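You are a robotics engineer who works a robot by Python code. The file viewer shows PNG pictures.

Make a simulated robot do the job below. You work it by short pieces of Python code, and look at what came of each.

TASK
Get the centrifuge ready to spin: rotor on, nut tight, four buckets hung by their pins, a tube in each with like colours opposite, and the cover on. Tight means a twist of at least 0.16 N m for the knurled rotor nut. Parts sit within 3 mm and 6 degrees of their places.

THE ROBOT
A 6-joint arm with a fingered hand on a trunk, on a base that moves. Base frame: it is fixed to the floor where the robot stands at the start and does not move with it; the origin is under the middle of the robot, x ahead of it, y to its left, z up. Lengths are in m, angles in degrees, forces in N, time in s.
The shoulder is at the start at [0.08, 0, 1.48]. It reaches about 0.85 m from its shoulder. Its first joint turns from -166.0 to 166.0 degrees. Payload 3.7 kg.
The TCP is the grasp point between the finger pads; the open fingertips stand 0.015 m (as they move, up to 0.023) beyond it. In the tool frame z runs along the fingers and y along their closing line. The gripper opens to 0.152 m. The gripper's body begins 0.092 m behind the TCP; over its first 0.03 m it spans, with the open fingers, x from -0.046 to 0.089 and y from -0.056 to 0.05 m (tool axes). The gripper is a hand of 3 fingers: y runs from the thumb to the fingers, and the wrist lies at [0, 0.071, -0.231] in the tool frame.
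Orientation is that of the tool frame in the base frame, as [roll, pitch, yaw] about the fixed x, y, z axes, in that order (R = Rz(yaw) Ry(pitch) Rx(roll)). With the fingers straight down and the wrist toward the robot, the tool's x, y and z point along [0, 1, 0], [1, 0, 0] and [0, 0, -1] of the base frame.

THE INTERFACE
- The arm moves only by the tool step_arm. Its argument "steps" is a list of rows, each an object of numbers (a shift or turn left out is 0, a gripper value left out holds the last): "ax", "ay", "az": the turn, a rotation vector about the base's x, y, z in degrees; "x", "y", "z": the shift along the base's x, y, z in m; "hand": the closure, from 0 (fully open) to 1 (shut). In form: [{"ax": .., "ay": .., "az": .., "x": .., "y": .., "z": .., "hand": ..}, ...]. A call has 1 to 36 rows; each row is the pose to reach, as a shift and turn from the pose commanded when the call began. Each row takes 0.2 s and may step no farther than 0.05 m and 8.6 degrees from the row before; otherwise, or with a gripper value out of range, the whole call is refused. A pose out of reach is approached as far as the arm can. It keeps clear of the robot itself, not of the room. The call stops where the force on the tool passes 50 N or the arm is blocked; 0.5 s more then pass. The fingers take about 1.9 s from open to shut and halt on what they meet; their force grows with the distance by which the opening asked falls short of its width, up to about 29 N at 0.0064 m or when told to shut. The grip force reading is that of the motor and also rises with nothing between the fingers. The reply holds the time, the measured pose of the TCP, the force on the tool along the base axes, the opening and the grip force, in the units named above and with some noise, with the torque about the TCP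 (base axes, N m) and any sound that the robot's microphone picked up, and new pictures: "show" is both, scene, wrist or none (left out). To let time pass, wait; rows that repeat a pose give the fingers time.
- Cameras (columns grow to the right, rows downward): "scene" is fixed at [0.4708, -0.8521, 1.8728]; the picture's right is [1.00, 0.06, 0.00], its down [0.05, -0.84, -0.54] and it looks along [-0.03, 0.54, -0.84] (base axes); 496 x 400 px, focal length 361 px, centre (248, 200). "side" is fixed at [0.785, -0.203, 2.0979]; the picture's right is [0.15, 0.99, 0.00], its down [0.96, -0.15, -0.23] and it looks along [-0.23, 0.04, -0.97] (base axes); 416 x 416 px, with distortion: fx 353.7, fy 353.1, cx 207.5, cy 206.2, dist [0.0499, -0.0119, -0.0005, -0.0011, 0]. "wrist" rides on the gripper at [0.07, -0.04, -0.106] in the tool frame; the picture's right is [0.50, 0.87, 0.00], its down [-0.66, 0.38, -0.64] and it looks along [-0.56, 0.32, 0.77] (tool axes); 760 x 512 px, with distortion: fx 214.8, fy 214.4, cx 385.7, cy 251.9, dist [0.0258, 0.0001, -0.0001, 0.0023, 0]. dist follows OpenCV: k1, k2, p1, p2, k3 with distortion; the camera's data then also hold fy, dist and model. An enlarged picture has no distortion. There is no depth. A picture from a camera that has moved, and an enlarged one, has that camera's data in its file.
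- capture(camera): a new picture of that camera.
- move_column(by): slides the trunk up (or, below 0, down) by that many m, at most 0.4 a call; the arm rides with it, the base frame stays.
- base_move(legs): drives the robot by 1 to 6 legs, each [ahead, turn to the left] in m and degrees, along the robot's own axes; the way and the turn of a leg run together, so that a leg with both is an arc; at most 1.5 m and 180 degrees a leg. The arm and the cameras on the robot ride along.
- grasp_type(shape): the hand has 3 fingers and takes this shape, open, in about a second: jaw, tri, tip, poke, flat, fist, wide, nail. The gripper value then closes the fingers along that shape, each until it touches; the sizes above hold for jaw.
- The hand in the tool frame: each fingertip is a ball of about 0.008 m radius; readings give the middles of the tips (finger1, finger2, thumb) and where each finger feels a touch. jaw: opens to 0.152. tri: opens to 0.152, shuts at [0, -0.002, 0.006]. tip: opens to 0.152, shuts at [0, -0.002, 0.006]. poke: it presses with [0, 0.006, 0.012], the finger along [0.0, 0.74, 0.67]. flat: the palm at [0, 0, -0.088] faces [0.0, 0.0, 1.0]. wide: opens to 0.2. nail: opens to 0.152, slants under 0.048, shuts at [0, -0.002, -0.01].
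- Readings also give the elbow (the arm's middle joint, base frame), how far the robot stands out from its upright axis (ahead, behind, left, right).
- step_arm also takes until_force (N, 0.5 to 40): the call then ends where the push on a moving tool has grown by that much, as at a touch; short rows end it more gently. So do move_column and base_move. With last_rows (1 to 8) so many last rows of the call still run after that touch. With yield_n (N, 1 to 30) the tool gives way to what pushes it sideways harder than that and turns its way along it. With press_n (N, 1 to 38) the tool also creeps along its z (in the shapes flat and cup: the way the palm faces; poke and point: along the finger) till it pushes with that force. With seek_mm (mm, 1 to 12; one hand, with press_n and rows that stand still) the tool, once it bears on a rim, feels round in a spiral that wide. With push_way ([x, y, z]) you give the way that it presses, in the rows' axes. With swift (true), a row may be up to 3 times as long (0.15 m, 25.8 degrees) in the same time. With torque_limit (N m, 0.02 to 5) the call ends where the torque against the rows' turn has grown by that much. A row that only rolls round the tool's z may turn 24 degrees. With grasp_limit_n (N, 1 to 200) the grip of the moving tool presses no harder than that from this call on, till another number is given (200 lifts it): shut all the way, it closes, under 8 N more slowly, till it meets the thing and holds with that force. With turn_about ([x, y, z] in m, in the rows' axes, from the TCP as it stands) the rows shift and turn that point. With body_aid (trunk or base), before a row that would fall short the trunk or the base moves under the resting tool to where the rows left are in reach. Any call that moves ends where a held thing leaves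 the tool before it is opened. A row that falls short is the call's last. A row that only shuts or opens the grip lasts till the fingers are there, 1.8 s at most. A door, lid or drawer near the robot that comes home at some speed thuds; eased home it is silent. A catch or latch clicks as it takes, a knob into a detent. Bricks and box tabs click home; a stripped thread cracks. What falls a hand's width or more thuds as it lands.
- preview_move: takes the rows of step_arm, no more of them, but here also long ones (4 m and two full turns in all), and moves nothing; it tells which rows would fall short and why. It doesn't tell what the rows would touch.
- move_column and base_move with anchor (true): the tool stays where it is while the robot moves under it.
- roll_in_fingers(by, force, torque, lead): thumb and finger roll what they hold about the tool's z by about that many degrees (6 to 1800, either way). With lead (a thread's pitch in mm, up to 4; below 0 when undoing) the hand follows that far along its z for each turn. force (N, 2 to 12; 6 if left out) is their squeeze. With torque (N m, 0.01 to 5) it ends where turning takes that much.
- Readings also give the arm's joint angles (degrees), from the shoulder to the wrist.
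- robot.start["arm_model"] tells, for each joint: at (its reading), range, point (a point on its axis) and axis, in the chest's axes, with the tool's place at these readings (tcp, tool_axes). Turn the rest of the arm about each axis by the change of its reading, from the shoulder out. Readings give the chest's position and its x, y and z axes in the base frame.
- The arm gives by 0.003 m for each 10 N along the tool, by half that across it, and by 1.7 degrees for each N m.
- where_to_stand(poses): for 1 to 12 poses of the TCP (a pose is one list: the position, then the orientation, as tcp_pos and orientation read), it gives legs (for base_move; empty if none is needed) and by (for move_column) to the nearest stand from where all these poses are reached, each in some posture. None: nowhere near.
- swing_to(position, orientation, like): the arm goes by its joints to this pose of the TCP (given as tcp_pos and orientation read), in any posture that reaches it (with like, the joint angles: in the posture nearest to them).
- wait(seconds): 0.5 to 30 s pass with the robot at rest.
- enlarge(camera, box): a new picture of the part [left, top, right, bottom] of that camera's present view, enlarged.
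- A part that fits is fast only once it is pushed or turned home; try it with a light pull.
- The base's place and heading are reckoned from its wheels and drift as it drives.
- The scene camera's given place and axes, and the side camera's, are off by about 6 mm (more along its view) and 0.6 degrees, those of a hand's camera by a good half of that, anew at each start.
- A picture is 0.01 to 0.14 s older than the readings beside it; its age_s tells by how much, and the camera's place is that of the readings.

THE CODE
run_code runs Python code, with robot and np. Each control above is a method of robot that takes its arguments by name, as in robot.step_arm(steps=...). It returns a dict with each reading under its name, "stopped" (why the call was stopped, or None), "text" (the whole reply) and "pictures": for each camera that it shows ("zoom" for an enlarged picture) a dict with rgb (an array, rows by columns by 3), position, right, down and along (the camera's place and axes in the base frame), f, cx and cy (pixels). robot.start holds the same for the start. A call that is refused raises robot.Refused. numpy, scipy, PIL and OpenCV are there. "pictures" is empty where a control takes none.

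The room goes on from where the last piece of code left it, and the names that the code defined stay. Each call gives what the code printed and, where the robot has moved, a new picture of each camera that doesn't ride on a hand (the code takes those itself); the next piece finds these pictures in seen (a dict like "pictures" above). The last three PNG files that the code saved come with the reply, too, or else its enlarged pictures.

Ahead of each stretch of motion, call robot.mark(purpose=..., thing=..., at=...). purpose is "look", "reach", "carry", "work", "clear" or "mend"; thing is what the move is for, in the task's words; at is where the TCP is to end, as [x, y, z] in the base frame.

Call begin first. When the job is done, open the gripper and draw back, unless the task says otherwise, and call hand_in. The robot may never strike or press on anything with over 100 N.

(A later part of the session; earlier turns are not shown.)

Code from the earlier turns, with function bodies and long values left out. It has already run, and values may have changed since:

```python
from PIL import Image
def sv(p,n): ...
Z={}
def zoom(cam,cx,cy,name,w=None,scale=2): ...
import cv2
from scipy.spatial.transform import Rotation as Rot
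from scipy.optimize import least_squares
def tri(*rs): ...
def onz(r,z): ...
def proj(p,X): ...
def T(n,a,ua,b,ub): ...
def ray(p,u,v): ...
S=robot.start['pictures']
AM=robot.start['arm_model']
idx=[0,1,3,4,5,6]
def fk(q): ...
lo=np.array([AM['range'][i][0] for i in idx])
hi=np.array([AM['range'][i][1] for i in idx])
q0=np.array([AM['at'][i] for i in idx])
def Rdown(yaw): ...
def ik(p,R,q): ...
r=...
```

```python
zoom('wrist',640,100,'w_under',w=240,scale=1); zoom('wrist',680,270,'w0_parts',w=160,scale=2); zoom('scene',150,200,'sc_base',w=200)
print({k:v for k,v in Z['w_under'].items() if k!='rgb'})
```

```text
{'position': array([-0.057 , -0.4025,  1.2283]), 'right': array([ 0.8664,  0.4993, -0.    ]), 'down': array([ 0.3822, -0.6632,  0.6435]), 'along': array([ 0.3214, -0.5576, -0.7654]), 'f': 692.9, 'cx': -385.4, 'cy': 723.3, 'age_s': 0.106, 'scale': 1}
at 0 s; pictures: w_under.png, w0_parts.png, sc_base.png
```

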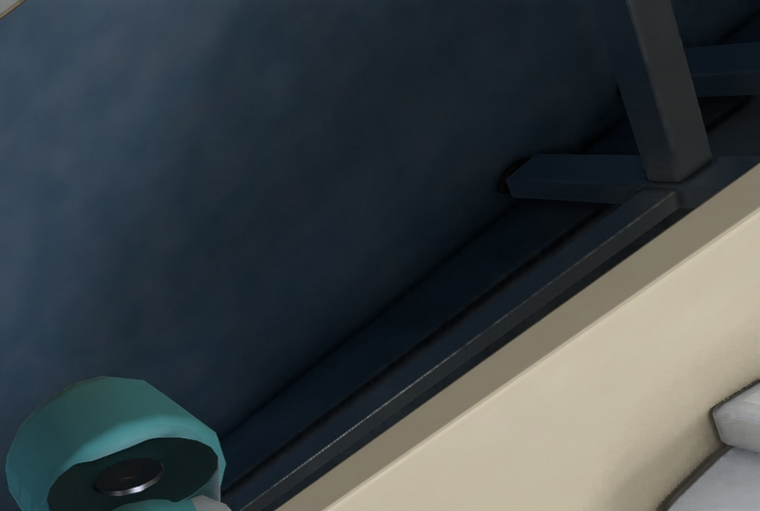

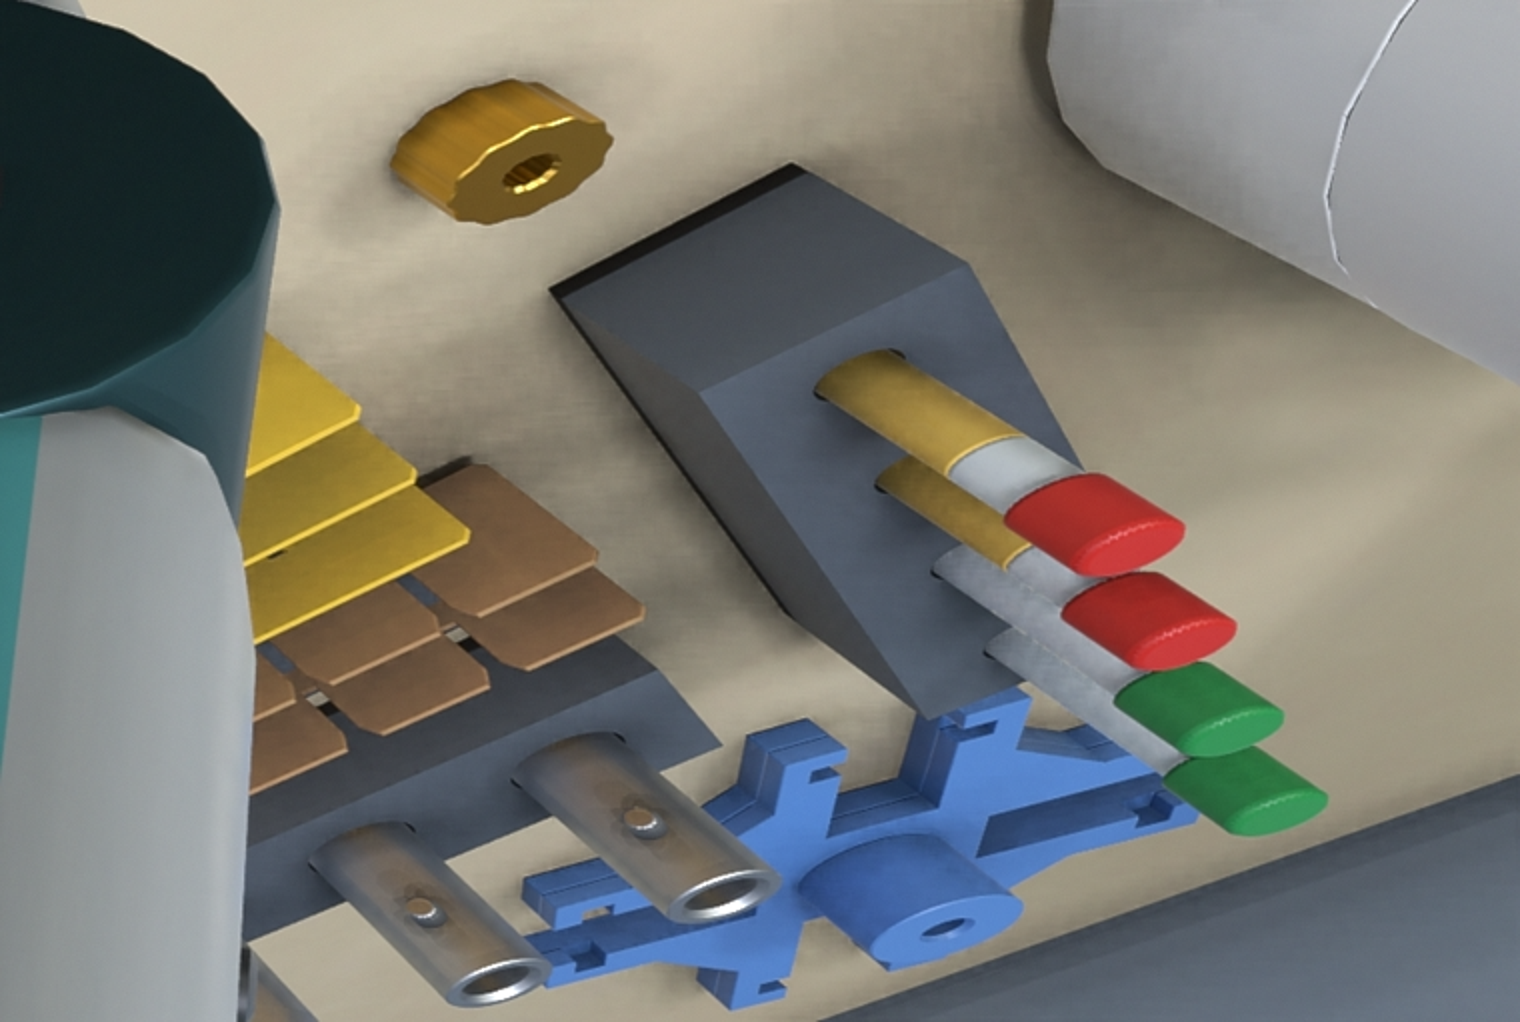

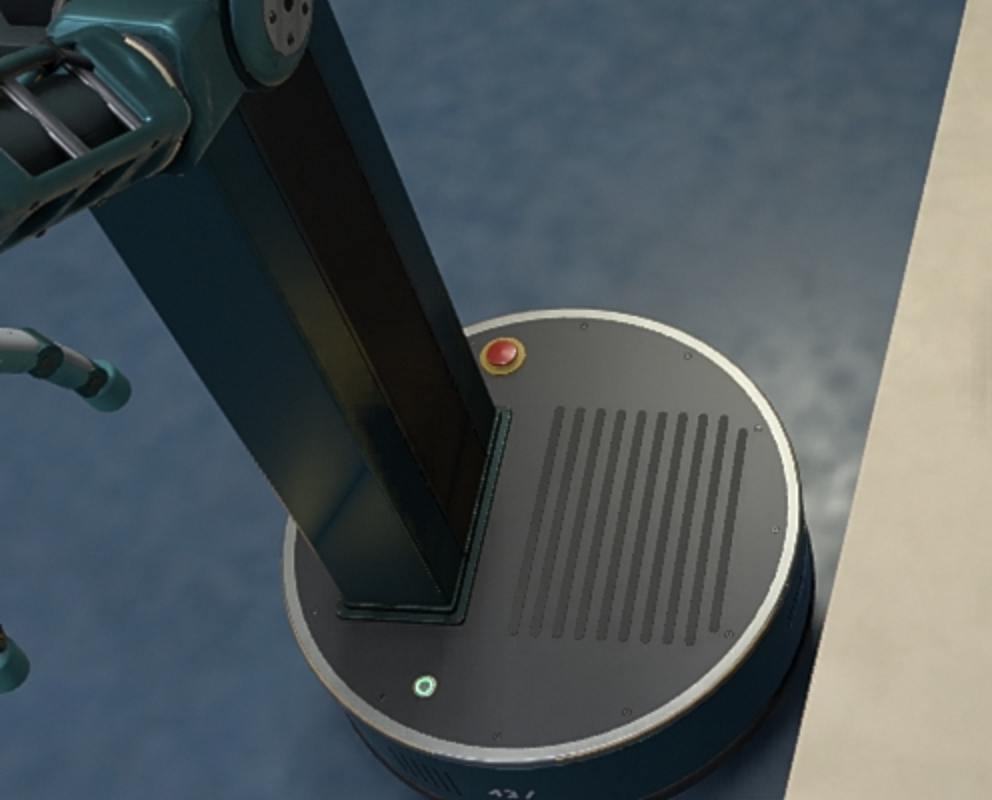

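```python
def iks(p,yaw,sh,head,q=None):
    # sh: shoulder xyz, head: heading
    Rh=Rot.from_euler('z',head,degrees=True).as_matrix()
    ch=np.array(sh)-Rh@np.array([0.08,0,0])
    pc=Rh.T@(np.array(p)-ch); Rc=Rh.T@Rdown(yaw)
    if q is None: q=np.array([-np.degrees(np.arctan2(pc[1],pc[0]-0.08)),50,60,0,-60,0])
    q,e=ik(pc,Rc,q); pts=[Rh@x+ch for x in fk(q)[2]]
    return q,e,pts
P=dict(rotor=((0.878,-0.429,0.875),(-120,-107)),rotorup=((0.85,-0.42,1.04),(-120,)),spin=((0.618,-0.168,0.975),(-150,-90,-30)),spinup=((0.618,-0.168,1.08),(-90,)),nut=((0.509,-0.362,0.866),(-90,-120)),
 b3=((0.70,-0.585,0.915),(-66,-126)),b0=((0.716,-0.448,0.915),(-66,-126)),near=((0.56,-0.16,0.98),(-36,-156)),nearup=((0.56,-0.16,1.08),(-36,-156)),far=((0.68,-0.175,0.98),(-36,-156)),t0=((0.596,-0.354,0.935),(-96,)),cov=((0.64,0.127,0.918),(-60,-90)),covup=((0.63,0.1,1.09),(-60,)))
for sh in [(0.28,-0.25,1.38),(0.30,-0.27,1.42),(0.32,-0.28,1.48)]:
    print(sh)
    for n,(p,ys) in P.items():
        for y in ys:
            q,e,pts=iks(p,y,sh,-40); print('  ',n,y,q.round(0),round(e,4),'elbow',pts[2].round(2))
```

```text
(0.28, -0.25, 1.38)
   rotor -120 [ -25.   58.   13.  -18.  -32. -153.] 0.0106 elbow [ 0.58 -0.33  1.23]
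   rotor -107 [ -25.   61.    5.   -7.  -25. -172.] 0.0157 elbow [ 0.58 -0.33  1.24]
   rotorup -120 [ -25.   48.   70.  -10.  -79. -166.] 0.0 elbow [ 0.55 -0.32  1.18]
   spin -150 [ -65.   13.  117.  -45. -115. -122.] 0.0135 elbow [ 0.38 -0.2   1.05]
   spin -90 [ -57.    6.  129.  -11.  -96. -168.] 0.0 elbow [ 0.35 -0.23  1.04]
   spin -30 [ -44.    9.  125.   34. -106.  142.] 0.0 elbow [ 0.37 -0.24  1.05]
   spinup -90 [ -57.   18.  138.  -12. -115. -172.] 0.0199 elbow [ 0.41 -0.21  1.07]
   nut -90 [ -5. -17. 126.  23. -76. 146.] 0.0 elbow [ 0.23 -0.21  1.04]
   nut -120 [ -17.  -19.  127.   -6.  -69. -172.] 0.0056 elbow [ 0.21 -0.22  1.05]
   b3 -66 [  6.  40.  59.  37. -84. 111.] 0.0 elbow [ 0.45 -0.42  1.14]
   b3 -126 [  1.  31.  75.   6. -66. 172.] 0.0182 elbow [ 0.44 -0.38  1.11]
   b0 -66 [ -9.  25.  85.  32. -86. 129.] 0.0 elbow [ 0.43 -0.34  1.09]
   b0 -126 [ -18.   21.   92.   -9.  -74. -167.] 0.0 elbow [ 0.42 -0.31  1.07]
   near -36 [ -48.    1.  137.   29. -106.  150.] 0.0 elbow [ 0.32 -0.24  1.04]
   near -156 [ -68.    2.  126.  -47. -115. -114.] 0.0509 elbow [ 0.32 -0.23  1.04]
   nearup -36 [ -47.    9.  146.   33. -115.  159.] 0.0449 elbow [ 0.37 -0.24  1.05]
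   nearup -156 [ -68.    6.  136.  -54. -115. -127.] 0.1112 elbow [ 0.34 -0.22  1.04]
   far -36 [ -43.   18.  113.   31. -101.  143.] 0.0 elbow [ 0.42 -0.24  1.07]
   far -156 [ -61.   23.  104.  -45. -115. -118.] 0.003 elbow [ 0.44 -0.19  1.08]
   t0 -96 [-18.  -0. 127.  10. -87. 168.] 0.0 elbow [ 0.31 -0.26  1.04]
   cov -60 [ -89.   29.   80.  -13.  -71. -161.] 0.0 elbow [ 0.41 -0.1   1.1 ]
   cov -90 [ -93.   33.   73.  -31.  -80. -129.] 0.0 elbow [ 0.41 -0.08  1.11]
   covup -60 [ -87.   38.  104.  -11. -104. -169.] 0.0 elbow [ 0.44 -0.07  1.13]
(0.3, -0.27, 1.42)
   rotor -120 [ -27.   53.   13.  -22.  -29. -148.] 0.0088 elbow [ 0.59 -0.34  1.24]
   rotor -107 [ -25.   55.    9.   -6.  -23. -172.] 0.0094 elbow [ 0.59 -0.35  1.25]
   rotorup -120 [ -27.   41.   75.  -11.  -78. -165.] 0.0 elbow [ 0.54 -0.33  1.19]
   spin -150 [ -70.    9.  115.  -45. -115. -113.] 0.0012 elbow [ 0.38 -0.23  1.09]
   spin -90 [ -62.    0.  126.  -14.  -89. -162.] 0.0 elbow [ 0.33 -0.26  1.08]
   spin -30 [-48.   3. 123.  31. -97. 140.] 0.0 elbow [ 0.35 -0.26  1.08]
   spinup -90 [ -62.   13.  139.  -15. -113. -169.] 0.0 elbow [ 0.4  -0.23  1.1 ]
   nut -90 [ -6. -22. 121.  23. -66. 143.] 0.0 elbow [ 0.22 -0.22  1.09]
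   nut -120 [ -19.  -24.  122.   -7.  -59. -170.] 0.0 elbow [ 0.2  -0.23  1.09]
   b3 -66 [  6.  33.  63.  38. -82. 109.] 0.0 elbow [ 0.45 -0.42  1.15]
   b3 -126 [  1.  25.  77.   6. -62. 172.] 0.0174 elbow [ 0.43 -0.38  1.13]
   b0 -66 [ -9.  19.  86.  32. -81. 127.] 0.0 elbow [ 0.43 -0.34  1.11]
   b0 -126 [ -19.   15.   92.  -10.  -69. -165.] 0.0 elbow [ 0.42 -0.31  1.1 ]
   near -36 [-54.  -6. 134.  25. -95. 149.] 0.0 elbow [ 0.3  -0.27  1.08]
   near -156 [ -74.   -1.  122.  -45. -115. -105.] 0.0399 elbow [ 0.33 -0.25  1.08]
   nearup -36 [ -54.    5.  147.   28. -115.  160.] 0.0135 elbow [ 0.37 -0.25  1.08]
   nearup -156 [ -71.    1.  135.  -49. -115. -118.] 0.1 elbow [ 0.34 -0.25  1.08]
   far -36 [-46.  12. 112.  28. -94. 142.] 0.0 elbow [ 0.4  -0.26  1.09]
   far -156 [ -64.   19.  102.  -44. -113. -110.] 0.0 elbow [ 0.43 -0.21  1.11]
   t0 -96 [-21.  -8. 125.   8. -78. 168.] 0.0 elbow [ 0.29 -0.27  1.08]
   cov -60 [ -92.   28.   72.  -16.  -63. -155.] 0.0 elbow [ 0.42 -0.12  1.14]
   cov -90 [ -96.   33.   64.  -34.  -74. -121.] 0.0 elbow [ 0.42 -0.09  1.15]
   covup -60 [ -91.   34.  101.  -14.  -97. -165.] 0.0 elbow [ 0.44 -0.1   1.16]
(0.32, -0.28, 1.48)
   rotor -120 [ -27.   47.   13.  -28.  -23. -140.] 0.0226 elbow [ 0.59 -0.34  1.27]
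   rotor -107 [ -26.   47.   13.   -6.  -19. -172.] 0.0208 elbow [ 0.59 -0.35  1.27]
   rotorup -120 [ -27.   34.   75.  -12.  -71. -163.] 0.0 elbow [ 0.54 -0.33  1.22]
   spin -150 [ -73.    4.  108.  -43. -109. -102.] 0.0 elbow [ 0.37 -0.25  1.14]
   spin -90 [ -66.   -6.  119.  -17.  -76. -155.] 0.0 elbow [ 0.32 -0.28  1.14]
   spin -30 [-51.  -4. 116.  29. -85. 136.] 0.0 elbow [ 0.33 -0.28  1.14]
   spinup -90 [ -66.    3.  135.  -17. -100. -162.] 0.0 elbow [ 0.37 -0.26  1.14]
   nut -90 [ -5. -25. 110.  27. -53. 135.] 0.0 elbow [ 0.23 -0.22  1.16]
   nut -120 [ -20.  -26.  110.   -9.  -45. -166.] 0.0 elbow [ 0.21 -0.24  1.16]
   b3 -66 [  7.  30.  55.  39. -74. 102.] 0.0 elbow [ 0.46 -0.43  1.2 ]
   b3 -126 [  1.  21.  70.   6. -51. 172.] 0.0107 elbow [ 0.44 -0.38  1.17]
   b0 -66 [ -9.  15.  80.  33. -72. 121.] 0.0 elbow [ 0.42 -0.34  1.16]
   b0 -126 [ -20.   11.   86.  -12.  -58. -162.] 0.0 elbow [ 0.41 -0.31  1.15]
   near -36 [-58. -14. 127.  23. -80. 146.] 0.0 elbow [ 0.28 -0.29  1.14]
   near -156 [ -80.   -3.  115.  -43. -115.  -93.] 0.014 elbow [ 0.33 -0.27  1.14]
   nearup -36 [ -58.   -4.  143.   23. -104.  156.] 0.0 elbow [ 0.33 -0.28  1.14]
   nearup -156 [ -75.   -3.  130.  -46. -115. -107.] 0.0735 elbow [ 0.33 -0.27  1.14]
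   far -36 [-49.   5. 107.  28. -83. 138.] 0.0 elbow [ 0.39 -0.27  1.14]
   far -156 [ -67.   13.   96.  -42. -107. -101.] 0.0 elbow [ 0.42 -0.23  1.16]
   t0 -96 [-22. -14. 117.   9. -64. 167.] 0.0 elbow [ 0.28 -0.27  1.14]
   cov -60 [ -95.   28.   59.  -20.  -52. -147.] 0.0 elbow [ 0.43 -0.12  1.2 ]
   cov -90 [ -99.   35.   48.  -38.  -64. -110.] 0.0 elbow [ 0.44 -0.09  1.22]
   covup -60 [ -94.   28.   98.  -15.  -88. -161.] 0.0 elbow [ 0.43 -0.12  1.2 ]
at 0 s; pictures: none, as the robot has not moved
```

```python
AX=[np.array(AM['axis'][i])/np.linalg.norm(AM['axis'][i]) for i in idx]; PT=[np.array(AM['point'][i]) for i in idx]
RT0=np.array(AM['tool_axes']).T; WT=RT0.T@(PT[4]-np.array(AM['tcp']))
v1=PT[2]-PT[1]; v2=PT[4]-PT[2]; L1=np.linalg.norm(v1); L2=np.linalg.norm(v2)
e10=np.degrees(np.arcsin(v1[2]/L1)); e20=np.degrees(np.arcsin(v2[2]/L2))
def rv(a,d): return Rot.from_rotvec(a*np.radians(d)).as_matrix()
def wrap(a): return (a+180)%360-180
def sang(a,u,v):
    u=u-a*(a@u);v=v-a*(a@v);return np.degrees(np.arctan2(a@np.cross(u,v),u@v))
def aik(p,R,sh,head):
    Rh=rv(np.array([0,0,1.]),head); Rc=Rh.T@R; w=Rh.T@(np.array(p)+R@WT-np.array(sh))
    r=np.hypot(w[0],w[1]);d=np.linalg.norm(w)
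    if d>L1+L2-1e-4: return None
    q1=-np.degrees(np.arctan2(w[1],w[0])); el=np.degrees(np.arctan2(w[2],r))
    e1=el-np.degrees(np.arccos((L1**2+d*d-L2**2)/(2*L1*d))); e2=el+np.degrees(np.arccos((L2**2+d*d-L1**2)/(2*L2*d)))
    d2=e1-e10; d3=e2-e20-d2
    R3=rv(AX[0],q1-q0[0])@rv(AX[1],d2)@rv(AX[2],d3); W=R3.T@Rc@RT0.T
    a6=W@AX[5]; q5=-np.degrees(np.arccos(np.clip(a6@AX[3],-1,1)))
    R5=rv(AX[4],q5-q0[4]); d4=sang(AX[3],R5@AX[5],a6); Rr=(rv(AX[3],d4)@R5).T@W
    d6=sang(AX[5],AX[4],Rr@AX[4])
    return np.array([q1,q0[1]+d2,q0[2]+d3,wrap(q0[3]+d4),q5,wrap(q0[5]+d6)])
print(aik((0.618,-0.168,0.975),Rdown(-90),(0.28,-0.25,1.38),-40))
def marg(q): return -99 if q is None else min((q-lo).min(),(hi-q).min())
def ranges(ps,sh,head=-40,m=3):
    out={-1:[],1:[]}
    for th in range(-180,181,3):
        qs=[aik(p,Rdown(th-90),sh,head) for p in ps]
        if all(marg(q)>m for q in qs) and len({np.sign(q[5]) for q in qs})==1: out[int(np.sign(qs[0][5]))].append(th)
    return {k:(min(v),max(v)) if v else None for k,v in out.items()}
PP=dict(rotor=[(0.878,-0.429,0.875),(0.878,-0.429,0.95)],spin=[(0.618,-0.168,0.975),(0.618,-0.168,1.05)],nut=[(0.509,-0.362,0.866),(0.509,-0.362,1.0)],
 b3=[(0.70,-0.585,0.915),(0.70,-0.585,0.98)],b0=[(0.716,-0.448,0.915),(0.716,-0.448,0.98)],near=[(0.56,-0.16,0.98),(0.56,-0.16,1.07)],far=[(0.68,-0.175,0.98),(0.68,-0.175,1.07)],
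 left=[(0.625,-0.108,0.98),(0.625,-0.108,1.07)],right=[(0.611,-0.228,0.98),(0.611,-0.228,1.07)],t0=[(0.596,-0.354,0.935),(0.596,-0.354,1.02)],cov=[(0.64,0.127,0.918),(0.64,0.127,1.06)])
for sh in [(0.30,-0.30,1.40),(0.32,-0.33,1.44),(0.30,-0.37,1.40),(0.34,-0.33,1.48)]:
    print(sh)
    for n,ps in PP.items(): print('   ',n,ranges(ps,sh))
```

```text
[ -57.059     6.0012  129.275   -10.9254  -96.4026 -168.0066]
(0.3, -0.3, 1.4)
    rotor {-1: (-39, -24), 1: (-3, 15)}
    spin {-1: (-6, 6), 1: (39, 51)}
    nut {-1: None, 1: None}
    b3 {-1: (-126, -48), 1: (-24, 57)}
    b0 {-1: (-99, -33), 1: (-6, 60)}
    near {-1: None, 1: None}
    far {-1: (-15, 0), 1: (36, 54)}
    left {-1: (9, 12), 1: (48, 51)}
    right {-1: None, 1: None}
    t0 {-1: (-51, -27), 1: (6, 30)}
    cov {-1: (-39, 39), 1: (66, 141)}
(0.32, -0.33, 1.44)
    rotor {-1: (-39, -21), 1: (0, 18)}
    spin {-1: (-24, 15), 1: (42, 81)}
    nut {-1: (-69, -66), 1: (45, 48)}
    b3 {-1: (-129, -45), 1: (-21, 60)}
    b0 {-1: (-102, -27), 1: (-6, 69)}
    near {-1: (3, 18), 1: (51, 69)}
    far {-1: (-30, 9), 1: (39, 78)}
    left {-1: (-15, 21), 1: (51, 87)}
    right {-1: (-15, 3), 1: (36, 54)}
    t0 {-1: (-60, -18), 1: (9, 51)}
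    cov {-1: (-9, 42), 1: (66, 120)}
(0.3, -0.37, 1.4)
    rotor {-1: (-48, -15), 1: (3, 36)}
    spin {-1: (-6, 15), 1: (48, 72)}
    nut {-1: None, 1: None}
    b3 {-1: (-111, -42), 1: (-15, 54)}
    b0 {-1: (-87, -24), 1: (3, 66)}
    near {-1: None, 1: None}
    far {-1: (-18, 9), 1: (45, 72)}
    left {-1: (-3, 21), 1: (57, 81)}
    right {-1: None, 1: None}
    t0 {-1: (-36, -12), 1: (18, 42)}
    cov {-1: (15, 45), 1: (69, 96)}
(0.34, -0.33, 1.48)
    rotor {-1: (-21, -18), 1: (0, 0)}
    spin {-1: (-33, 18), 1: (42, 96)}
    nut {-1: (-78, -18), 1: (-3, 57)}
    b3 {-1: (-138, -45), 1: (-24, 69)}
    b0 {-1: (-111, -27), 1: (-6, 75)}
    near {-1: (-15, 24), 1: (51, 90)}
    far {-1: (-39, 12), 1: (39, 90)}
    left {-1: (-24, 24), 1: (51, 102)}
    right {-1: (-33, 6), 1: (33, 75)}
    t0 {-1: (-72, -15), 1: (6, 63)}
    cov {-1: (3, 45), 1: (69, 108)}
at 0 s; pictures: none, as the robot has not moved
```

```python
PP['b1']=[(0.711,-0.494,0.915),(0.711,-0.494,0.98)];PP['b2']=[(0.706,-0.54,0.915),(0.706,-0.54,0.98)]
for s in [(0.24,-0.28),(0.24,-0.33),(0.23,-0.38),(0.26,-0.40)]:
    print(s)
    for n,ps in PP.items():
        zs={'rotor':(1.2,1.28),'cov':(1.28,1.36)}.get(n,(1.48,1.44))
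        print('   ',n,[ranges(ps,s+(z,)) for z in zs])
```

```text
(0.24, -0.28)
    rotor [{-1: (-48, -24), 1: (0, 21)}, {-1: None, 1: None}]
    spin [{-1: (-57, 3), 1: (30, 90)}, {-1: (-45, 3), 1: (30, 78)}]
    nut [{-1: (-93, -27), 1: (-6, 57)}, {-1: (-81, -30), 1: (-6, 48)}]
    b3 [{-1: (-78, -42), 1: (-24, 12)}, {-1: (-102, -45), 1: (-24, 33)}]
    b0 [{-1: (-105, -30), 1: (-9, 66)}, {-1: (-126, -30), 1: (-9, 87)}]
    near [{-1: (-39, 6), 1: (33, 81)}, {-1: (-21, 6), 1: (36, 63)}]
    far [{-1: (-66, 0), 1: (27, 93)}, {-1: (-54, 0), 1: (27, 81)}]
    left [{-1: (-48, 12), 1: (36, 96)}, {-1: (-36, 9), 1: (39, 84)}]
    right [{-1: (-57, -6), 1: (21, 72)}, {-1: (-42, -9), 1: (24, 57)}]
    t0 [{-1: (-90, -24), 1: (0, 66)}, {-1: (-78, -24), 1: (3, 54)}]
    cov [{-1: (-27, 30), 1: (60, 120)}, {-1: (-39, 33), 1: (60, 129)}]
    b1 [{-1: (-99, -36), 1: (-15, 51)}, {-1: (-120, -36), 1: (-12, 72)}]
    b2 [{-1: (-93, -39), 1: (-18, 33)}, {-1: (-111, -39), 1: (-18, 54)}]
(0.24, -0.33)
    rotor [{-1: (-54, -21), 1: (3, 36)}, {-1: (-30, -21), 1: (3, 12)}]
    spin [{-1: (-54, 9), 1: (36, 99)}, {-1: (-42, 9), 1: (36, 87)}]
    nut [{-1: (-81, -18), 1: (3, 69)}, {-1: (-69, -18), 1: (6, 57)}]
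    b3 [{-1: (-99, -39), 1: (-18, 39)}, {-1: (-117, -39), 1: (-18, 60)}]
    b0 [{-1: (-111, -24), 1: (-3, 84)}, {-1: (-120, -24), 1: (-3, 90)}]
    near [{-1: (-36, 15), 1: (42, 90)}, {-1: (-18, 12), 1: (45, 75)}]
    far [{-1: (-63, 6), 1: (33, 102)}, {-1: (-51, 6), 1: (33, 90)}]
    left [{-1: (-48, 18), 1: (42, 108)}, {-1: (-36, 15), 1: (45, 96)}]
    right [{-1: (-51, 3), 1: (30, 81)}, {-1: (-36, 0), 1: (30, 69)}]
    t0 [{-1: (-81, -15), 1: (9, 72)}, {-1: (-69, -18), 1: (9, 63)}]
    cov [{-1: (-24, 33), 1: (63, 123)}, {-1: (-3, 36), 1: (63, 102)}]
    b1 [{-1: (-111, -30), 1: (-9, 72)}, {-1: (-129, -30), 1: (-9, 90)}]
    b2 [{-1: (-105, -33), 1: (-15, 57)}, {-1: (-126, -36), 1: (-12, 78)}]
(0.23, -0.38)
    rotor [{-1: (-45, -15), 1: (9, 36)}, {-1: (-18, -15), 1: (6, 9)}]
    spin [{-1: (-54, 15), 1: (42, 111)}, {-1: (-42, 15), 1: (42, 99)}]
    nut [{-1: (-72, -6), 1: (15, 78)}, {-1: (-60, -9), 1: (15, 66)}]
    b3 [{-1: (-102, -33), 1: (-12, 57)}, {-1: (-123, -36), 1: (-12, 75)}]
    b0 [{-1: (-105, -18), 1: (3, 90)}, {-1: (-114, -18), 1: (3, 96)}]
    near [{-1: (-36, 21), 1: (48, 102)}, {-1: (-21, 18), 1: (48, 90)}]
    far [{-1: (-66, 12), 1: (36, 114)}, {-1: (-54, 12), 1: (39, 105)}]
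    left [{-1: (-51, 21), 1: (48, 120)}, {-1: (-42, 21), 1: (48, 111)}]
    right [{-1: (-48, 9), 1: (36, 93)}, {-1: (-36, 6), 1: (36, 81)}]
    t0 [{-1: (-75, -9), 1: (15, 81)}, {-1: (-63, -9), 1: (18, 72)}]
    cov [{-1: (21, 39), 1: (63, 81)}, {-1: None, 1: None}]
    b1 [{-1: (-108, -24), 1: (-3, 81)}, {-1: (-120, -24), 1: (-3, 93)}]
    b2 [{-1: (-108, -30), 1: (-9, 69)}, {-1: (-126, -30), 1: (-6, 90)}]
(0.26, -0.4)
    rotor [{-1: (-72, -15), 1: (12, 66)}, {-1: (-57, -15), 1: (9, 51)}]
    spin [{-1: (-48, 21), 1: (45, 111)}, {-1: (-36, 18), 1: (48, 102)}]
    nut [{-1: (-66, -3), 1: (18, 81)}, {-1: (-54, -3), 1: (21, 69)}]
    b3 [{-1: (-132, -33), 1: (-12, 87)}, {-1: (-123, -33), 1: (-12, 78)}]
    b0 [{-1: (-114, -18), 1: (6, 102)}, {-1: (-99, -18), 1: (6, 87)}]
    near [{-1: (-27, 24), 1: (51, 105)}, {-1: (-15, 24), 1: (54, 90)}]
    far [{-1: (-57, 15), 1: (42, 114)}, {-1: (-45, 15), 1: (42, 102)}]
    left [{-1: (-45, 27), 1: (51, 120)}, {-1: (-33, 24), 1: (54, 111)}]
    right [{-1: (-42, 12), 1: (39, 93)}, {-1: (-27, 12), 1: (42, 81)}]
    t0 [{-1: (-66, -3), 1: (21, 84)}, {-1: (-54, -6), 1: (21, 72)}]
    cov [{-1: (21, 42), 1: (66, 87)}, {-1: None, 1: None}]
    b1 [{-1: (-120, -21), 1: (0, 99)}, {-1: (-108, -24), 1: (0, 84)}]
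    b2 [{-1: (-129, -27), 1: (-6, 96)}, {-1: (-114, -30), 1: (-6, 78)}]
at 0 s; pictures: none, as the robot has not moved
```

```python
def Rth(th): return Rdown(th-90)
cur=dict(p=np.array(robot.start['tcp_pos']),R=Rot.from_euler('xyz',robot.start['orientation'],degrees=True).as_matrix())
def row(p,R,hand=None,p0=None,R0=None):
    p0=cur['p'] if p0 is None else p0; R0=cur['R'] if R0 is None else R0
    a=np.degrees(Rot.from_matrix(R@R0.T).as_rotvec()); d=np.array(p)-p0
    r=dict(x=float(d[0]),y=float(d[1]),z=float(d[2]),ax=float(a[0]),ay=float(a[1]),az=float(a[2]))
    if hand is not None: r['hand']=float(hand)
    return r
for head in (-54,-25):
  Rh=rv(np.array([0,0,1.]),head); c=np.array([0.24,-0.33,0])-Rh@[0.08,0,0]
  for n,p,th in [('nut',(0.509,-0.362,0.866),-40),('nutup',(0.509,-0.362,1.05),-30),('near',(0.56,-0.16,0.98),-6),('left',(0.625,-0.108,1.07),-36),('t0',(0.596,-0.354,0.935),-36),('cov',(0.64,0.127,1.10),10)]:
    pp=Rh.T@(np.array(p)-c); R=Rh.T@Rth(th)
    mid=[row((0.3,-0.35,1.1),Rth(-100)),row(pp,R)]
    r=robot.preview_move(steps=mid); print(head,n,r['text'][:300].replace('\n',' | '))
```

```text
-54 nut would fall short: row 2 (row 2: joint 5 at its end (1 is at the shoulder); short by 0.54 m and 223.0 degrees; another posture of the arm reaches the last pose; with body_aid the robot looks for a place from which the rows are in reach) | fingertips at the last pose, as now bent (base frame): [[0.241, 
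-54 nutup would fall short: row 2 (row 2: joint 5 at its end (1 is at the shoulder); short by 0.507 m and 217.0 degrees; another posture of the arm reaches the last pose; with body_aid the robot looks for a place from which the rows are in reach) | fingertips at the last pose, as now bent (base frame): [[0.255,
-54 near would fall short: row 2 (row 2: joint 5 at its end (1 is at the shoulder); short by 0.675 m and 194.0 degrees; another posture of the arm reaches the last pose; with body_aid the robot looks for a place from which the rows are in reach) | fingertips at the last pose, as now bent (base frame): [[0.157,
-54 left would fall short: row 2 (row 2: joint 5 at its end (1 is at the shoulder); short by 0.755 m and 225.0 degrees; another posture of the arm reaches the last pose; with body_aid the robot looks for a place from which the rows are in reach) | fingertips at the last pose, as now bent (base frame): [[0.109,
-54 t0 would fall short: row 2 (row 2: joint 5 at its end (1 is at the shoulder); short by 0.589 m and 221.0 degrees; another posture of the arm reaches the last pose; with body_aid the robot looks for a place from which the rows are in reach) | fingertips at the last pose, as now bent (base frame): [[0.291,
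-54 cov would fall short: row 2 (row 2: joint 5 at its end (1 is at the shoulder); short by 0.936 m and 182.0 degrees; another posture of the arm reaches the last pose; with body_aid the robot looks for a place from which the rows are in reach) | fingertips at the last pose, as now bent (base frame): [[-0.008
-25 nut every row is in reach | fingertips at the last pose, as now bent (base frame): [[0.278, 0.025, 0.86], [0.316, 0.166, 0.861], [0.418, 0.063, 0.861]]
-25 nutup every row is in reach | fingertips at the last pose, as now bent (base frame): [[0.289, 0.016, 1.044], [0.302, 0.161, 1.045], [0.421, 0.078, 1.045]]
-25 near would fall short: row 2 (row 2: joint 5 at its end (1 is at the shoulder); short by 0.597 m and 221.0 degrees; another posture of the arm reaches the last pose; with body_aid the robot looks for a place from which the rows are in reach) | fingertips at the last pose, as now bent (base frame): [[0.282,
-25 left would fall short: row 2 (row 2: joint 3, 5 at its end (1 is at the shoulder); short by 0.431 m and 53.0 degrees; another posture of the arm reaches the last pose; with body_aid the robot looks for a place from which the rows are in reach) | fingertips at the last pose, as now bent (base frame): [[0.28
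-25 t0 every row is in reach | fingertips at the last pose, as now bent (base frame): [[0.358, 0.065, 0.929], [0.385, 0.209, 0.93], [0.495, 0.113, 0.93]]
-25 cov would fall short: row 2 (row 2: joint 5 at its end (1 is at the shoulder); short by 0.875 m and 210.0 degrees; another posture of the arm reaches the last pose; with body_aid the robot looks for a place from which the rows are in reach) | fingertips at the last pose, as now bent (base frame): [[0.257,
at 0 s; pictures: scene, side
```

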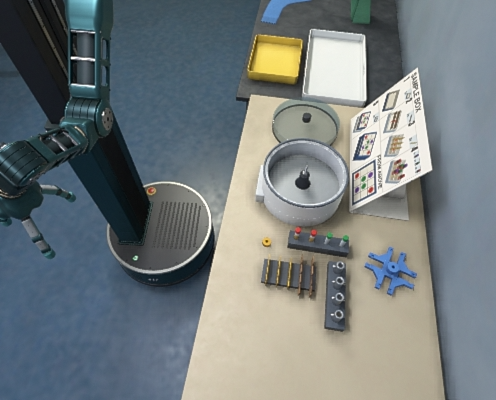

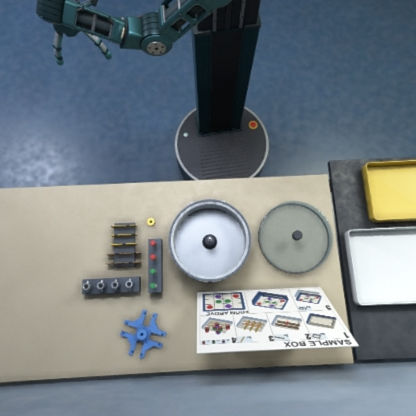

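```python
def rowz(p,th,p0,th0): 
    d=np.array(p)-p0; return dict(x=float(d[0]),y=float(d[1]),z=float(d[2]),az=float(th-th0))
p00=np.array(robot.start['tcp_pos'])
for head in (-54,):
  Rh=rv(np.array([0,0,1.]),head); c=np.array([0.24,-0.33,0])-Rh@[0.08,0,0]
  for n,p,th in [('nut',(0.509,-0.362,0.866),-40),('nutup',(0.509,-0.362,1.05),-30),('near',(0.56,-0.16,0.98),-6),('left',(0.625,-0.108,1.07),-36),('t0',(0.596,-0.354,0.935),-36),('cov',(0.64,0.127,1.10),10)]:
    pp=Rh.T@(np.array(p)-c)
    mid=[rowz((0.42,-0.35,1.1),-100,p00,-180),rowz((0.5,0.1,1.05),-25,p00,-180),rowz(pp,th-head,p00,-180)]
    r=robot.preview_move(steps=mid); print(head,n,r['text'][:200].replace('\n',' | '))
```

```text
-54 nut every row is in reach | fingertips at the last pose, as now bent (base frame): [[0.241, 0.118, 0.861], [0.205, 0.26, 0.861], [0.345, 0.219, 0.861]]
-54 nutup every row is in reach | fingertips at the last pose, as now bent (base frame): [[0.255, 0.115, 1.045], [0.196, 0.249, 1.045], [0.341, 0.233, 1.045]]
-54 near every row is in reach | fingertips at the last pose, as now bent (base frame): [[0.157, 0.279, 0.975], [0.048, 0.377, 0.975], [0.187, 0.421, 0.975]]
-54 left every row is in reach | fingertips at the last pose, as now bent (base frame): [[0.109, 0.36, 1.065], [0.064, 0.499, 1.065], [0.206, 0.468, 1.065]]
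-54 t0 every row is in reach | fingertips at the last pose, as now bent (base frame): [[0.291, 0.192, 0.93], [0.246, 0.331, 0.93], [0.388, 0.3, 0.93]]
-54 cov every row is in reach | fingertips at the last pose, as now bent (base frame): [[-0.008, 0.523, 1.095], [-0.139, 0.587, 1.095], [-0.018, 0.668, 1.095]]
at 0 s; pictures: scene, side
```

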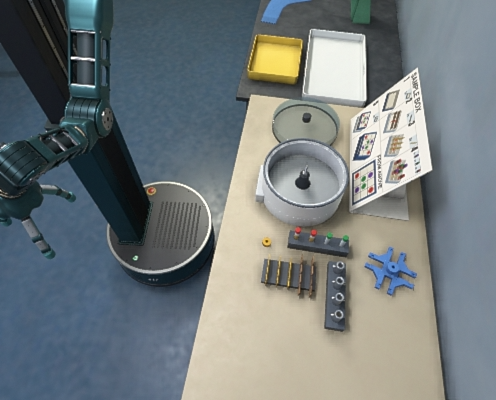

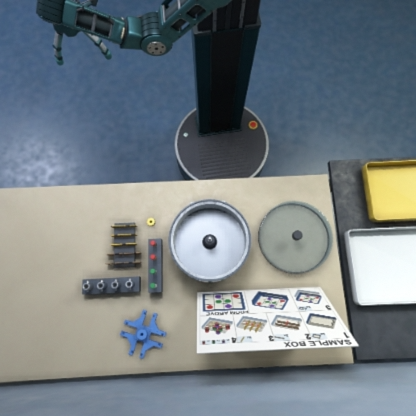

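```python
for n,a,b,c in [('nut',('sc_nut',397,354),('si_tube',390,101),('w0_parts',530,172)),('hub',('sc_rotor',523,361),('si_rotor',401,422),('w0_parts',946,926))]:
    print(n,tri(*[ray(Z[k[0]],k[1],k[2]) for k in (a,c)]),tri(*[ray(Z[k[0]],k[1],k[2]) for k in (b,c)]))
robot.mark(purpose='reach',thing='rotor',at=[0.878,-0.429,0.875])
r=robot.base_move(legs=[[0,-52.5],[0.33,0]]); print(r['text'])
```

```text
nut (array([ 0.499 , -0.3661,  0.8827]), [np.float64(0.6), np.float64(0.6)]) (array([ 0.5189, -0.3653,  0.87  ]), [np.float64(0.0), np.float64(0.0)])
hub (array([ 0.8632, -0.433 ,  0.8971]), [np.float64(0.8), np.float64(0.8)]) (array([ 0.8855, -0.4331,  0.8884]), [np.float64(1.4), np.float64(1.4)])
time_s: 5.0
tcp_pos: [-0.1629, -0.5468, 1.1223]
orientation: [-180.0, 0.0, 40.0]
contact_force: [0.4, -0.6, -0.1]
torque: [-0.01, 0.03, 0.03]
gripper_width: 0.1517
grip_force: 0.1
shape: jaw
fingertips: [[0.0736, 0.0418, 0.0065], [-0.073, 0.0414, 0.0058], [0.0005, -0.0837, 0.0052]]
joint angles: [93.2, 38.2, 0.0, 86.3, -44.6, -113.9, -115.9]
elbow: [0.0691, -0.4601, 1.2321]
trunk travel left (down, up): [-0.84, 0.0]
robot x, y, heading: [0.2082, -0.2541, -49.9]
stands out: [0.268, 0.268, 0.304, 0.559]
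chest position: [0.2112, -0.2571, 1.4804]
chest axes: [[0.6413, -0.7673, -0.0015], [0.7673, 0.6413, 0.0002], [0.0008, -0.0013, 1.0]]
at 5 s; pictures: scene, side
```

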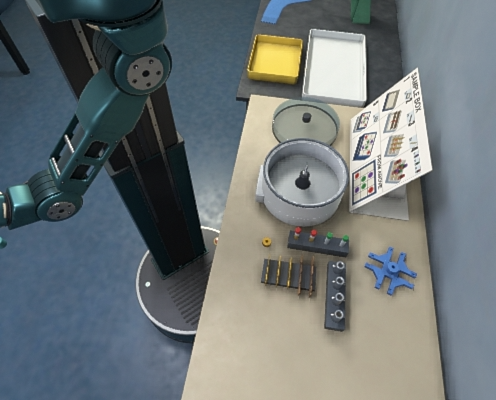

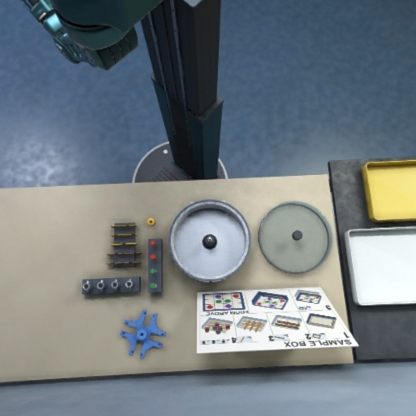

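```python
from scipy.interpolate import CubicSpline, PchipInterpolator
LOG=[]
st=dict(p=np.array(r['tcp_pos']),th=r['orientation'][2]+90-360,hand=0.0,last=r)
def shoulder():
    l=st['last']; ax=np.array(l['chest axes']); return np.array(l['chest position'])+0.08*ax[0], np.degrees(np.arctan2(ax[0][1],ax[0][0]))
def brief(r):
    keys=['time_s','tcp_pos','orientation','contact_force','torque','gripper_width','grip_force','joint angles']
    print(' | '.join(f"{k}:{r[k]}" for k in keys if k in r),'| stopped:',r['stopped'])
    known=set(robot.start.keys())|{'pictures'}
    ex={k:v for k,v in r.items() if k not in known}
    if ex: print('   ',ex)
def path(wps,v=0.04,w=7.0,ramp=2.5,hand=None,hspan=(0,1),nmin=2):
    # wps: [x,y,z,th]; smooth curve from the commanded pose, eased at both ends
    W=np.array([np.r_[st['p'],st['th']]]+[list(x) for x in wps],float)
    seg=np.maximum(np.linalg.norm(np.diff(W[:,:3],axis=0),axis=1)/v,np.abs(np.diff(W[:,3]))/w)+1e-6
    u=np.r_[0,np.cumsum(seg)]; f=PchipInterpolator(u,W) if len(W)>2 else (lambda t:W[0]+np.outer(t/u[-1],W[1]-W[0]))
    t=np.linspace(0,u[-1],2000); Q=f(t)
    s=np.r_[0,np.cumsum(np.maximum(np.linalg.norm(np.diff(Q[:,:3],axis=0),axis=1)/v,np.abs(np.diff(Q[:,3]))/w)+1e-9)]
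    n=nmin
    while True:
        k=np.arange(n)+0.5; vel=np.minimum(1,np.minimum(k,n-k)/ramp)
        if vel.sum()>=s[-1]: break
        n+=1
    ss=np.cumsum(vel)/vel.sum()*s[-1]; Qs=f(np.interp(ss,s,t))
    hs=[None]*n
    if hand is not None:
        a=np.clip((np.arange(1,n+1)/n-hspan[0])/(hspan[1]-hspan[0]),0,1); hs=st['hand']+(hand-st['hand'])*a
    return [(q,h) for q,h in zip(Qs,hs)]
def check(pl):
    sh,hd=shoulder(); qs=[aik(q[:3],Rth(q[3]),sh,hd) for q,_ in pl]
    m=[marg(q) for q in qs]; i=int(np.argmin(m))
    return len(pl),round(m[i],1),i,(None if qs[i] is None else qs[i].round(0))
def rows(pl):
    out=[]
    for q,h in pl:
        x=rowz(q[:3],q[3],st['p'],st['th'])
        if h is not None: x['hand']=float(np.clip(h,0,1))
        out.append(x)
    return out
def run(pl,**kw):
    r=robot.step_arm(steps=rows(pl),**kw); st['last']=r; LOG.append(r)
    hs=[h for _,h in pl if h is not None]
    if hs: st['hand']=float(hs[-1])
    if r['stopped'] is None and not any(k in kw for k in('press_n','yield_n')):
        st['p']=np.array(pl[-1][0][:3],float); st['th']=float(pl[-1][0][3])
    else: sync(r)
    brief(r); return r
def sync(r):
    st['p']=np.array(r['tcp_pos']); st['th']=st['th']+wrap(r['orientation'][2]+90-st['th']); st['last']=r
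def wid(w): return 1-w/0.152
sh,hd=shoulder(); print(sh,hd)
for n,ps in PP.items():
    z={'rotor':1.28,'cov':1.36}.get(n,1.48); print('   ',n,ranges(ps,(sh[0],sh[1],z),hd))
def pol(az,rr,z,th): return [sh[0]+rr*np.cos(np.radians(az)),sh[1]+rr*np.sin(np.radians(az)),z,th]
pl=path([pol(-130,.46,1.125,-199),pol(-105,.44,1.13,-165),pol(-80,.44,1.14,-130),pol(-55,.46,1.16,-96),pol(-32,.5,1.18,-66),[0.78,-0.48,1.19,-45]],v=0.045,w=8,hand=wid(0.06),hspan=(0.4,1))
print(check(pl)); print(robot.preview_move(steps=rows(pl))['text'])
```

```text
[ 0.2625 -0.3185  1.4803] -50.11153300658566
    rotor {-1: (-57, -21), 1: (0, 36)}
    spin {-1: (-51, 9), 1: (36, 96)}
    nut {-1: (-84, -21), 1: (0, 63)}
    b3 {-1: (-111, -42), 1: (-21, 48)}
    b0 {-1: (-129, -27), 1: (-6, 99)}
    near {-1: (-30, 15), 1: (42, 87)}
    far {-1: (-57, 6), 1: (33, 96)}
    left {-1: (-42, 18), 1: (45, 102)}
    right {-1: (-48, 0), 1: (27, 78)}
    t0 {-1: (-81, -18), 1: (6, 69)}
    cov {-1: (-24, 36), 1: (63, 123)}
    b1 {-1: (-126, -33), 1: (-12, 84)}
    b2 {-1: (-120, -36), 1: (-15, 66)}
(28, np.float64(1.2), 0, array([  92.,   38.,   87.,  -44., -114., -117.]))
every row is in reach
fingertips at the last pose, as now bent (base frame): [[0.698, -0.501, 1.184], [0.802, -0.398, 1.184], [0.839, -0.539, 1.184]]
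at 5 s; pictures: scene, side
```

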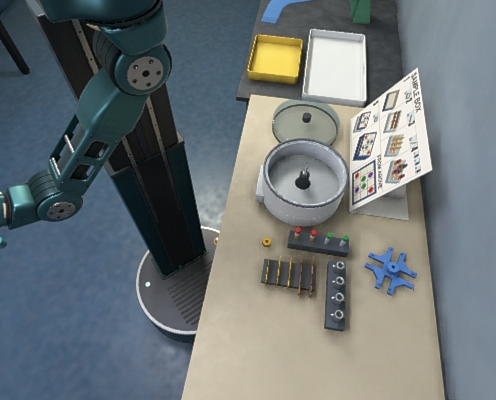

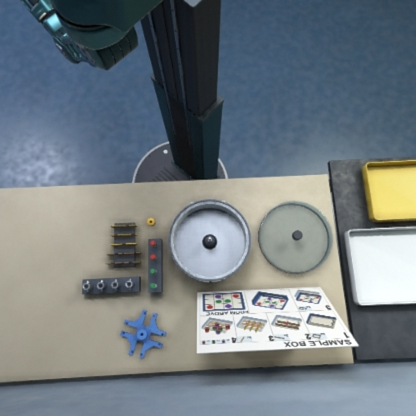

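```python
robot.mark(purpose='reach',thing='rotor',at=[0.878,-0.429,0.875])
r=robot.grasp_type(shape='tip'); brief(r); print(r['fingertips'])
r=run(pl); print(r['fingertips'])
def cap(name,cam='wrist',scale=2):
    p=robot.capture(camera=cam)['pictures'][cam]; Z[name]=p; p['scale']=scale
    im=Image.fromarray(p['rgb']); im.resize((im.width*scale,im.height*scale),Image.BICUBIC).save(name+'.png'); return p
cap('w1')
for i in range(4):
    p=robot.capture(camera='wrist')['pictures']['wrist']; print(p['position'],p['along'],p['right'])
```

```text
time_s:5.9 | tcp_pos:[-0.1648, -0.5464, 1.1222] | orientation:[179.9, 0.0, 40.0] | contact_force:[0.3, -0.5, 0.0] | torque:[0.0, 0.0, 0.01] | gripper_width:0.1517 | grip_force:0.1 | joint angles:[93.2, 38.2, 0.0, 86.3, -44.6, -113.9, -115.9] | stopped: None
[[0.0736, 0.0418, 0.0065], [-0.073, 0.0414, 0.0058], [0.0005, -0.0837, 0.0052]]
time_s:12.0 | tcp_pos:[0.7793, -0.4793, 1.19] | orientation:[179.9, -0.4, -135.1] | contact_force:[-0.7, 0.2, -0.3] | torque:[-0.05, 0.01, 0.01] | gripper_width:0.0559 | grip_force:0.0 | joint angles:[-36.7, 45.4, 0.0, 88.3, -20.2, -97.8, -157.8] | stopped: None
    {"joints allow a turn about the tool's z of": [50.0, -10.0]}
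[[0.0281, 0.0155, 0.0055], [-0.0279, 0.0155, 0.0051], [-0.0004, -0.0355, 0.0052]]
[ 0.7571 -0.5571  1.2965] [ 0.1646  0.6179 -0.7688] [-0.966   0.2588  0.0013]
[ 0.7571 -0.5571  1.2965] [ 0.1646  0.6179 -0.7688] [-0.966   0.2588  0.0013]
[ 0.7571 -0.5571  1.2965] [ 0.1646  0.6179 -0.7688] [-0.966   0.2588  0.0013]
[ 0.7571 -0.5571  1.2965] [ 0.1646  0.6179 -0.7688] [-0.966   0.2588  0.0013]
at 12 s; pictures: scene, side, w1.png
```

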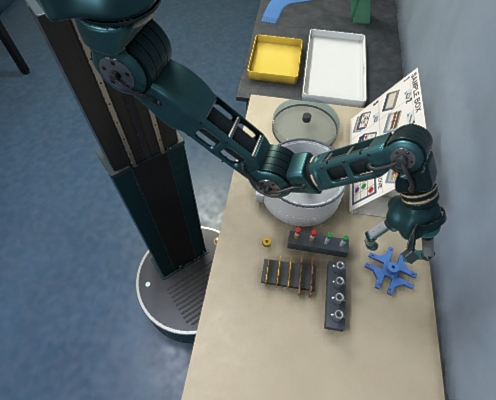

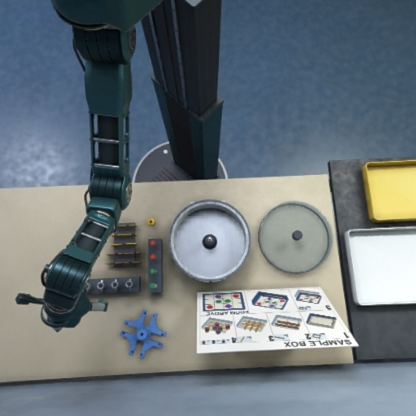

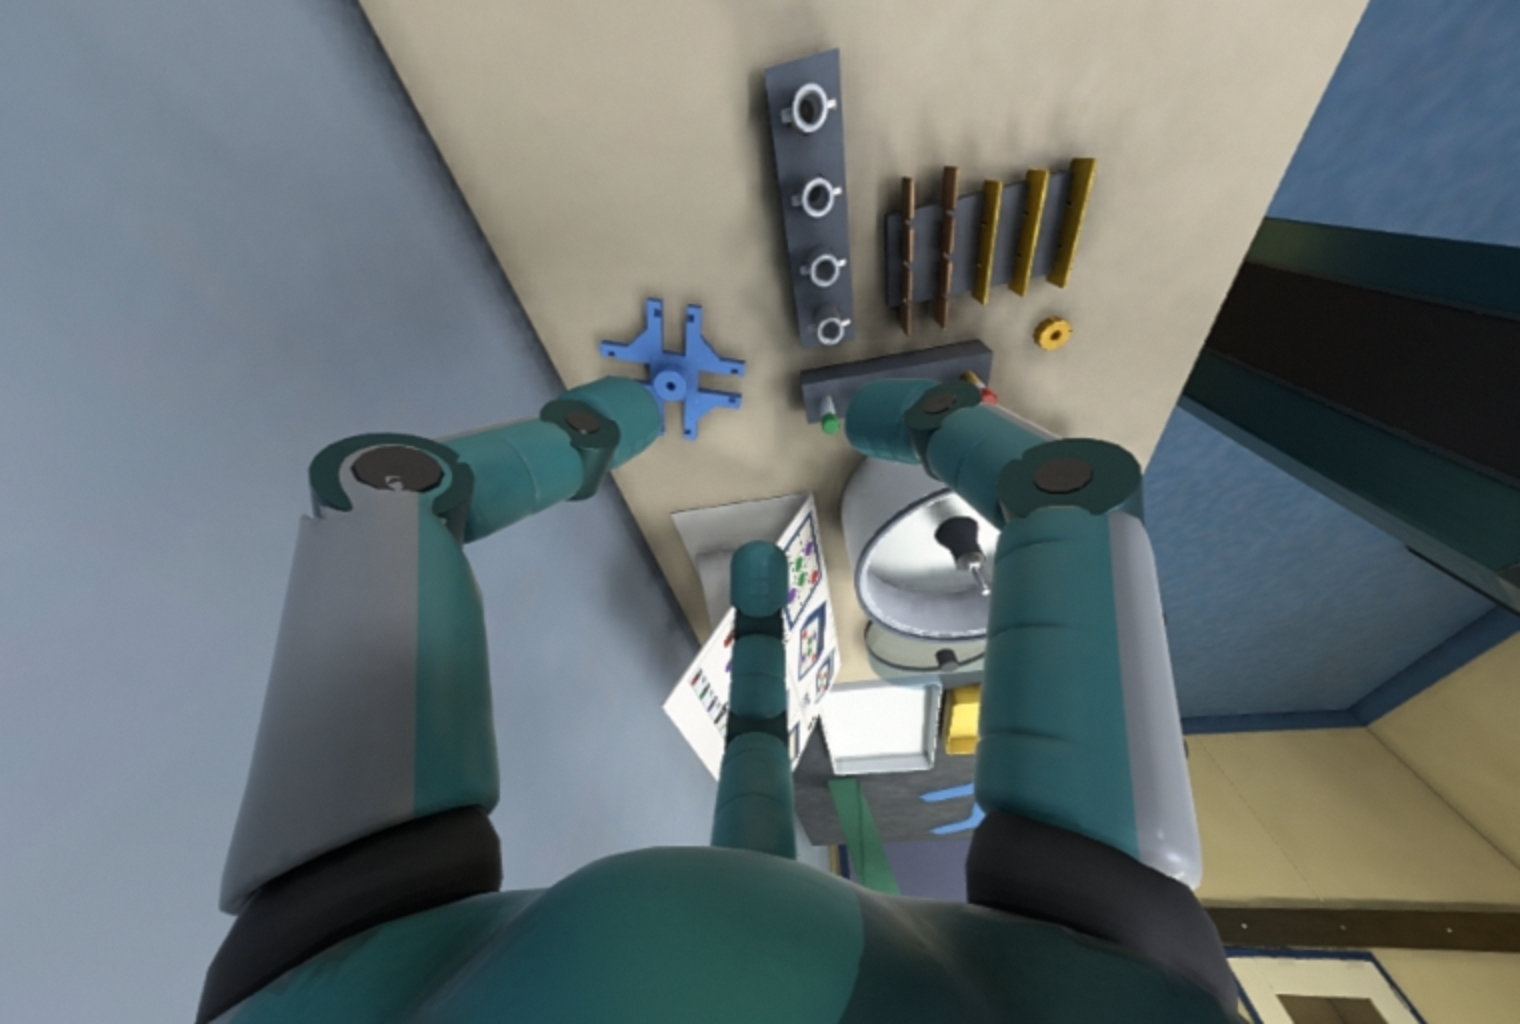

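```python
zoom('wrist',345,188,'w1_rotor'); zoom('wrist',410,100,'w1_buck',w=250); zoom('wrist',470,185,'w1_nut',w=170)
Z['w1']['read']=st['last']
for n in ('w1_rotor','w1_buck','w1_nut'): Z[n]['view']='w1'
```

```text
at 12 s; pictures: w1_rotor.png, w1_buck.png, w1_nut.png
```

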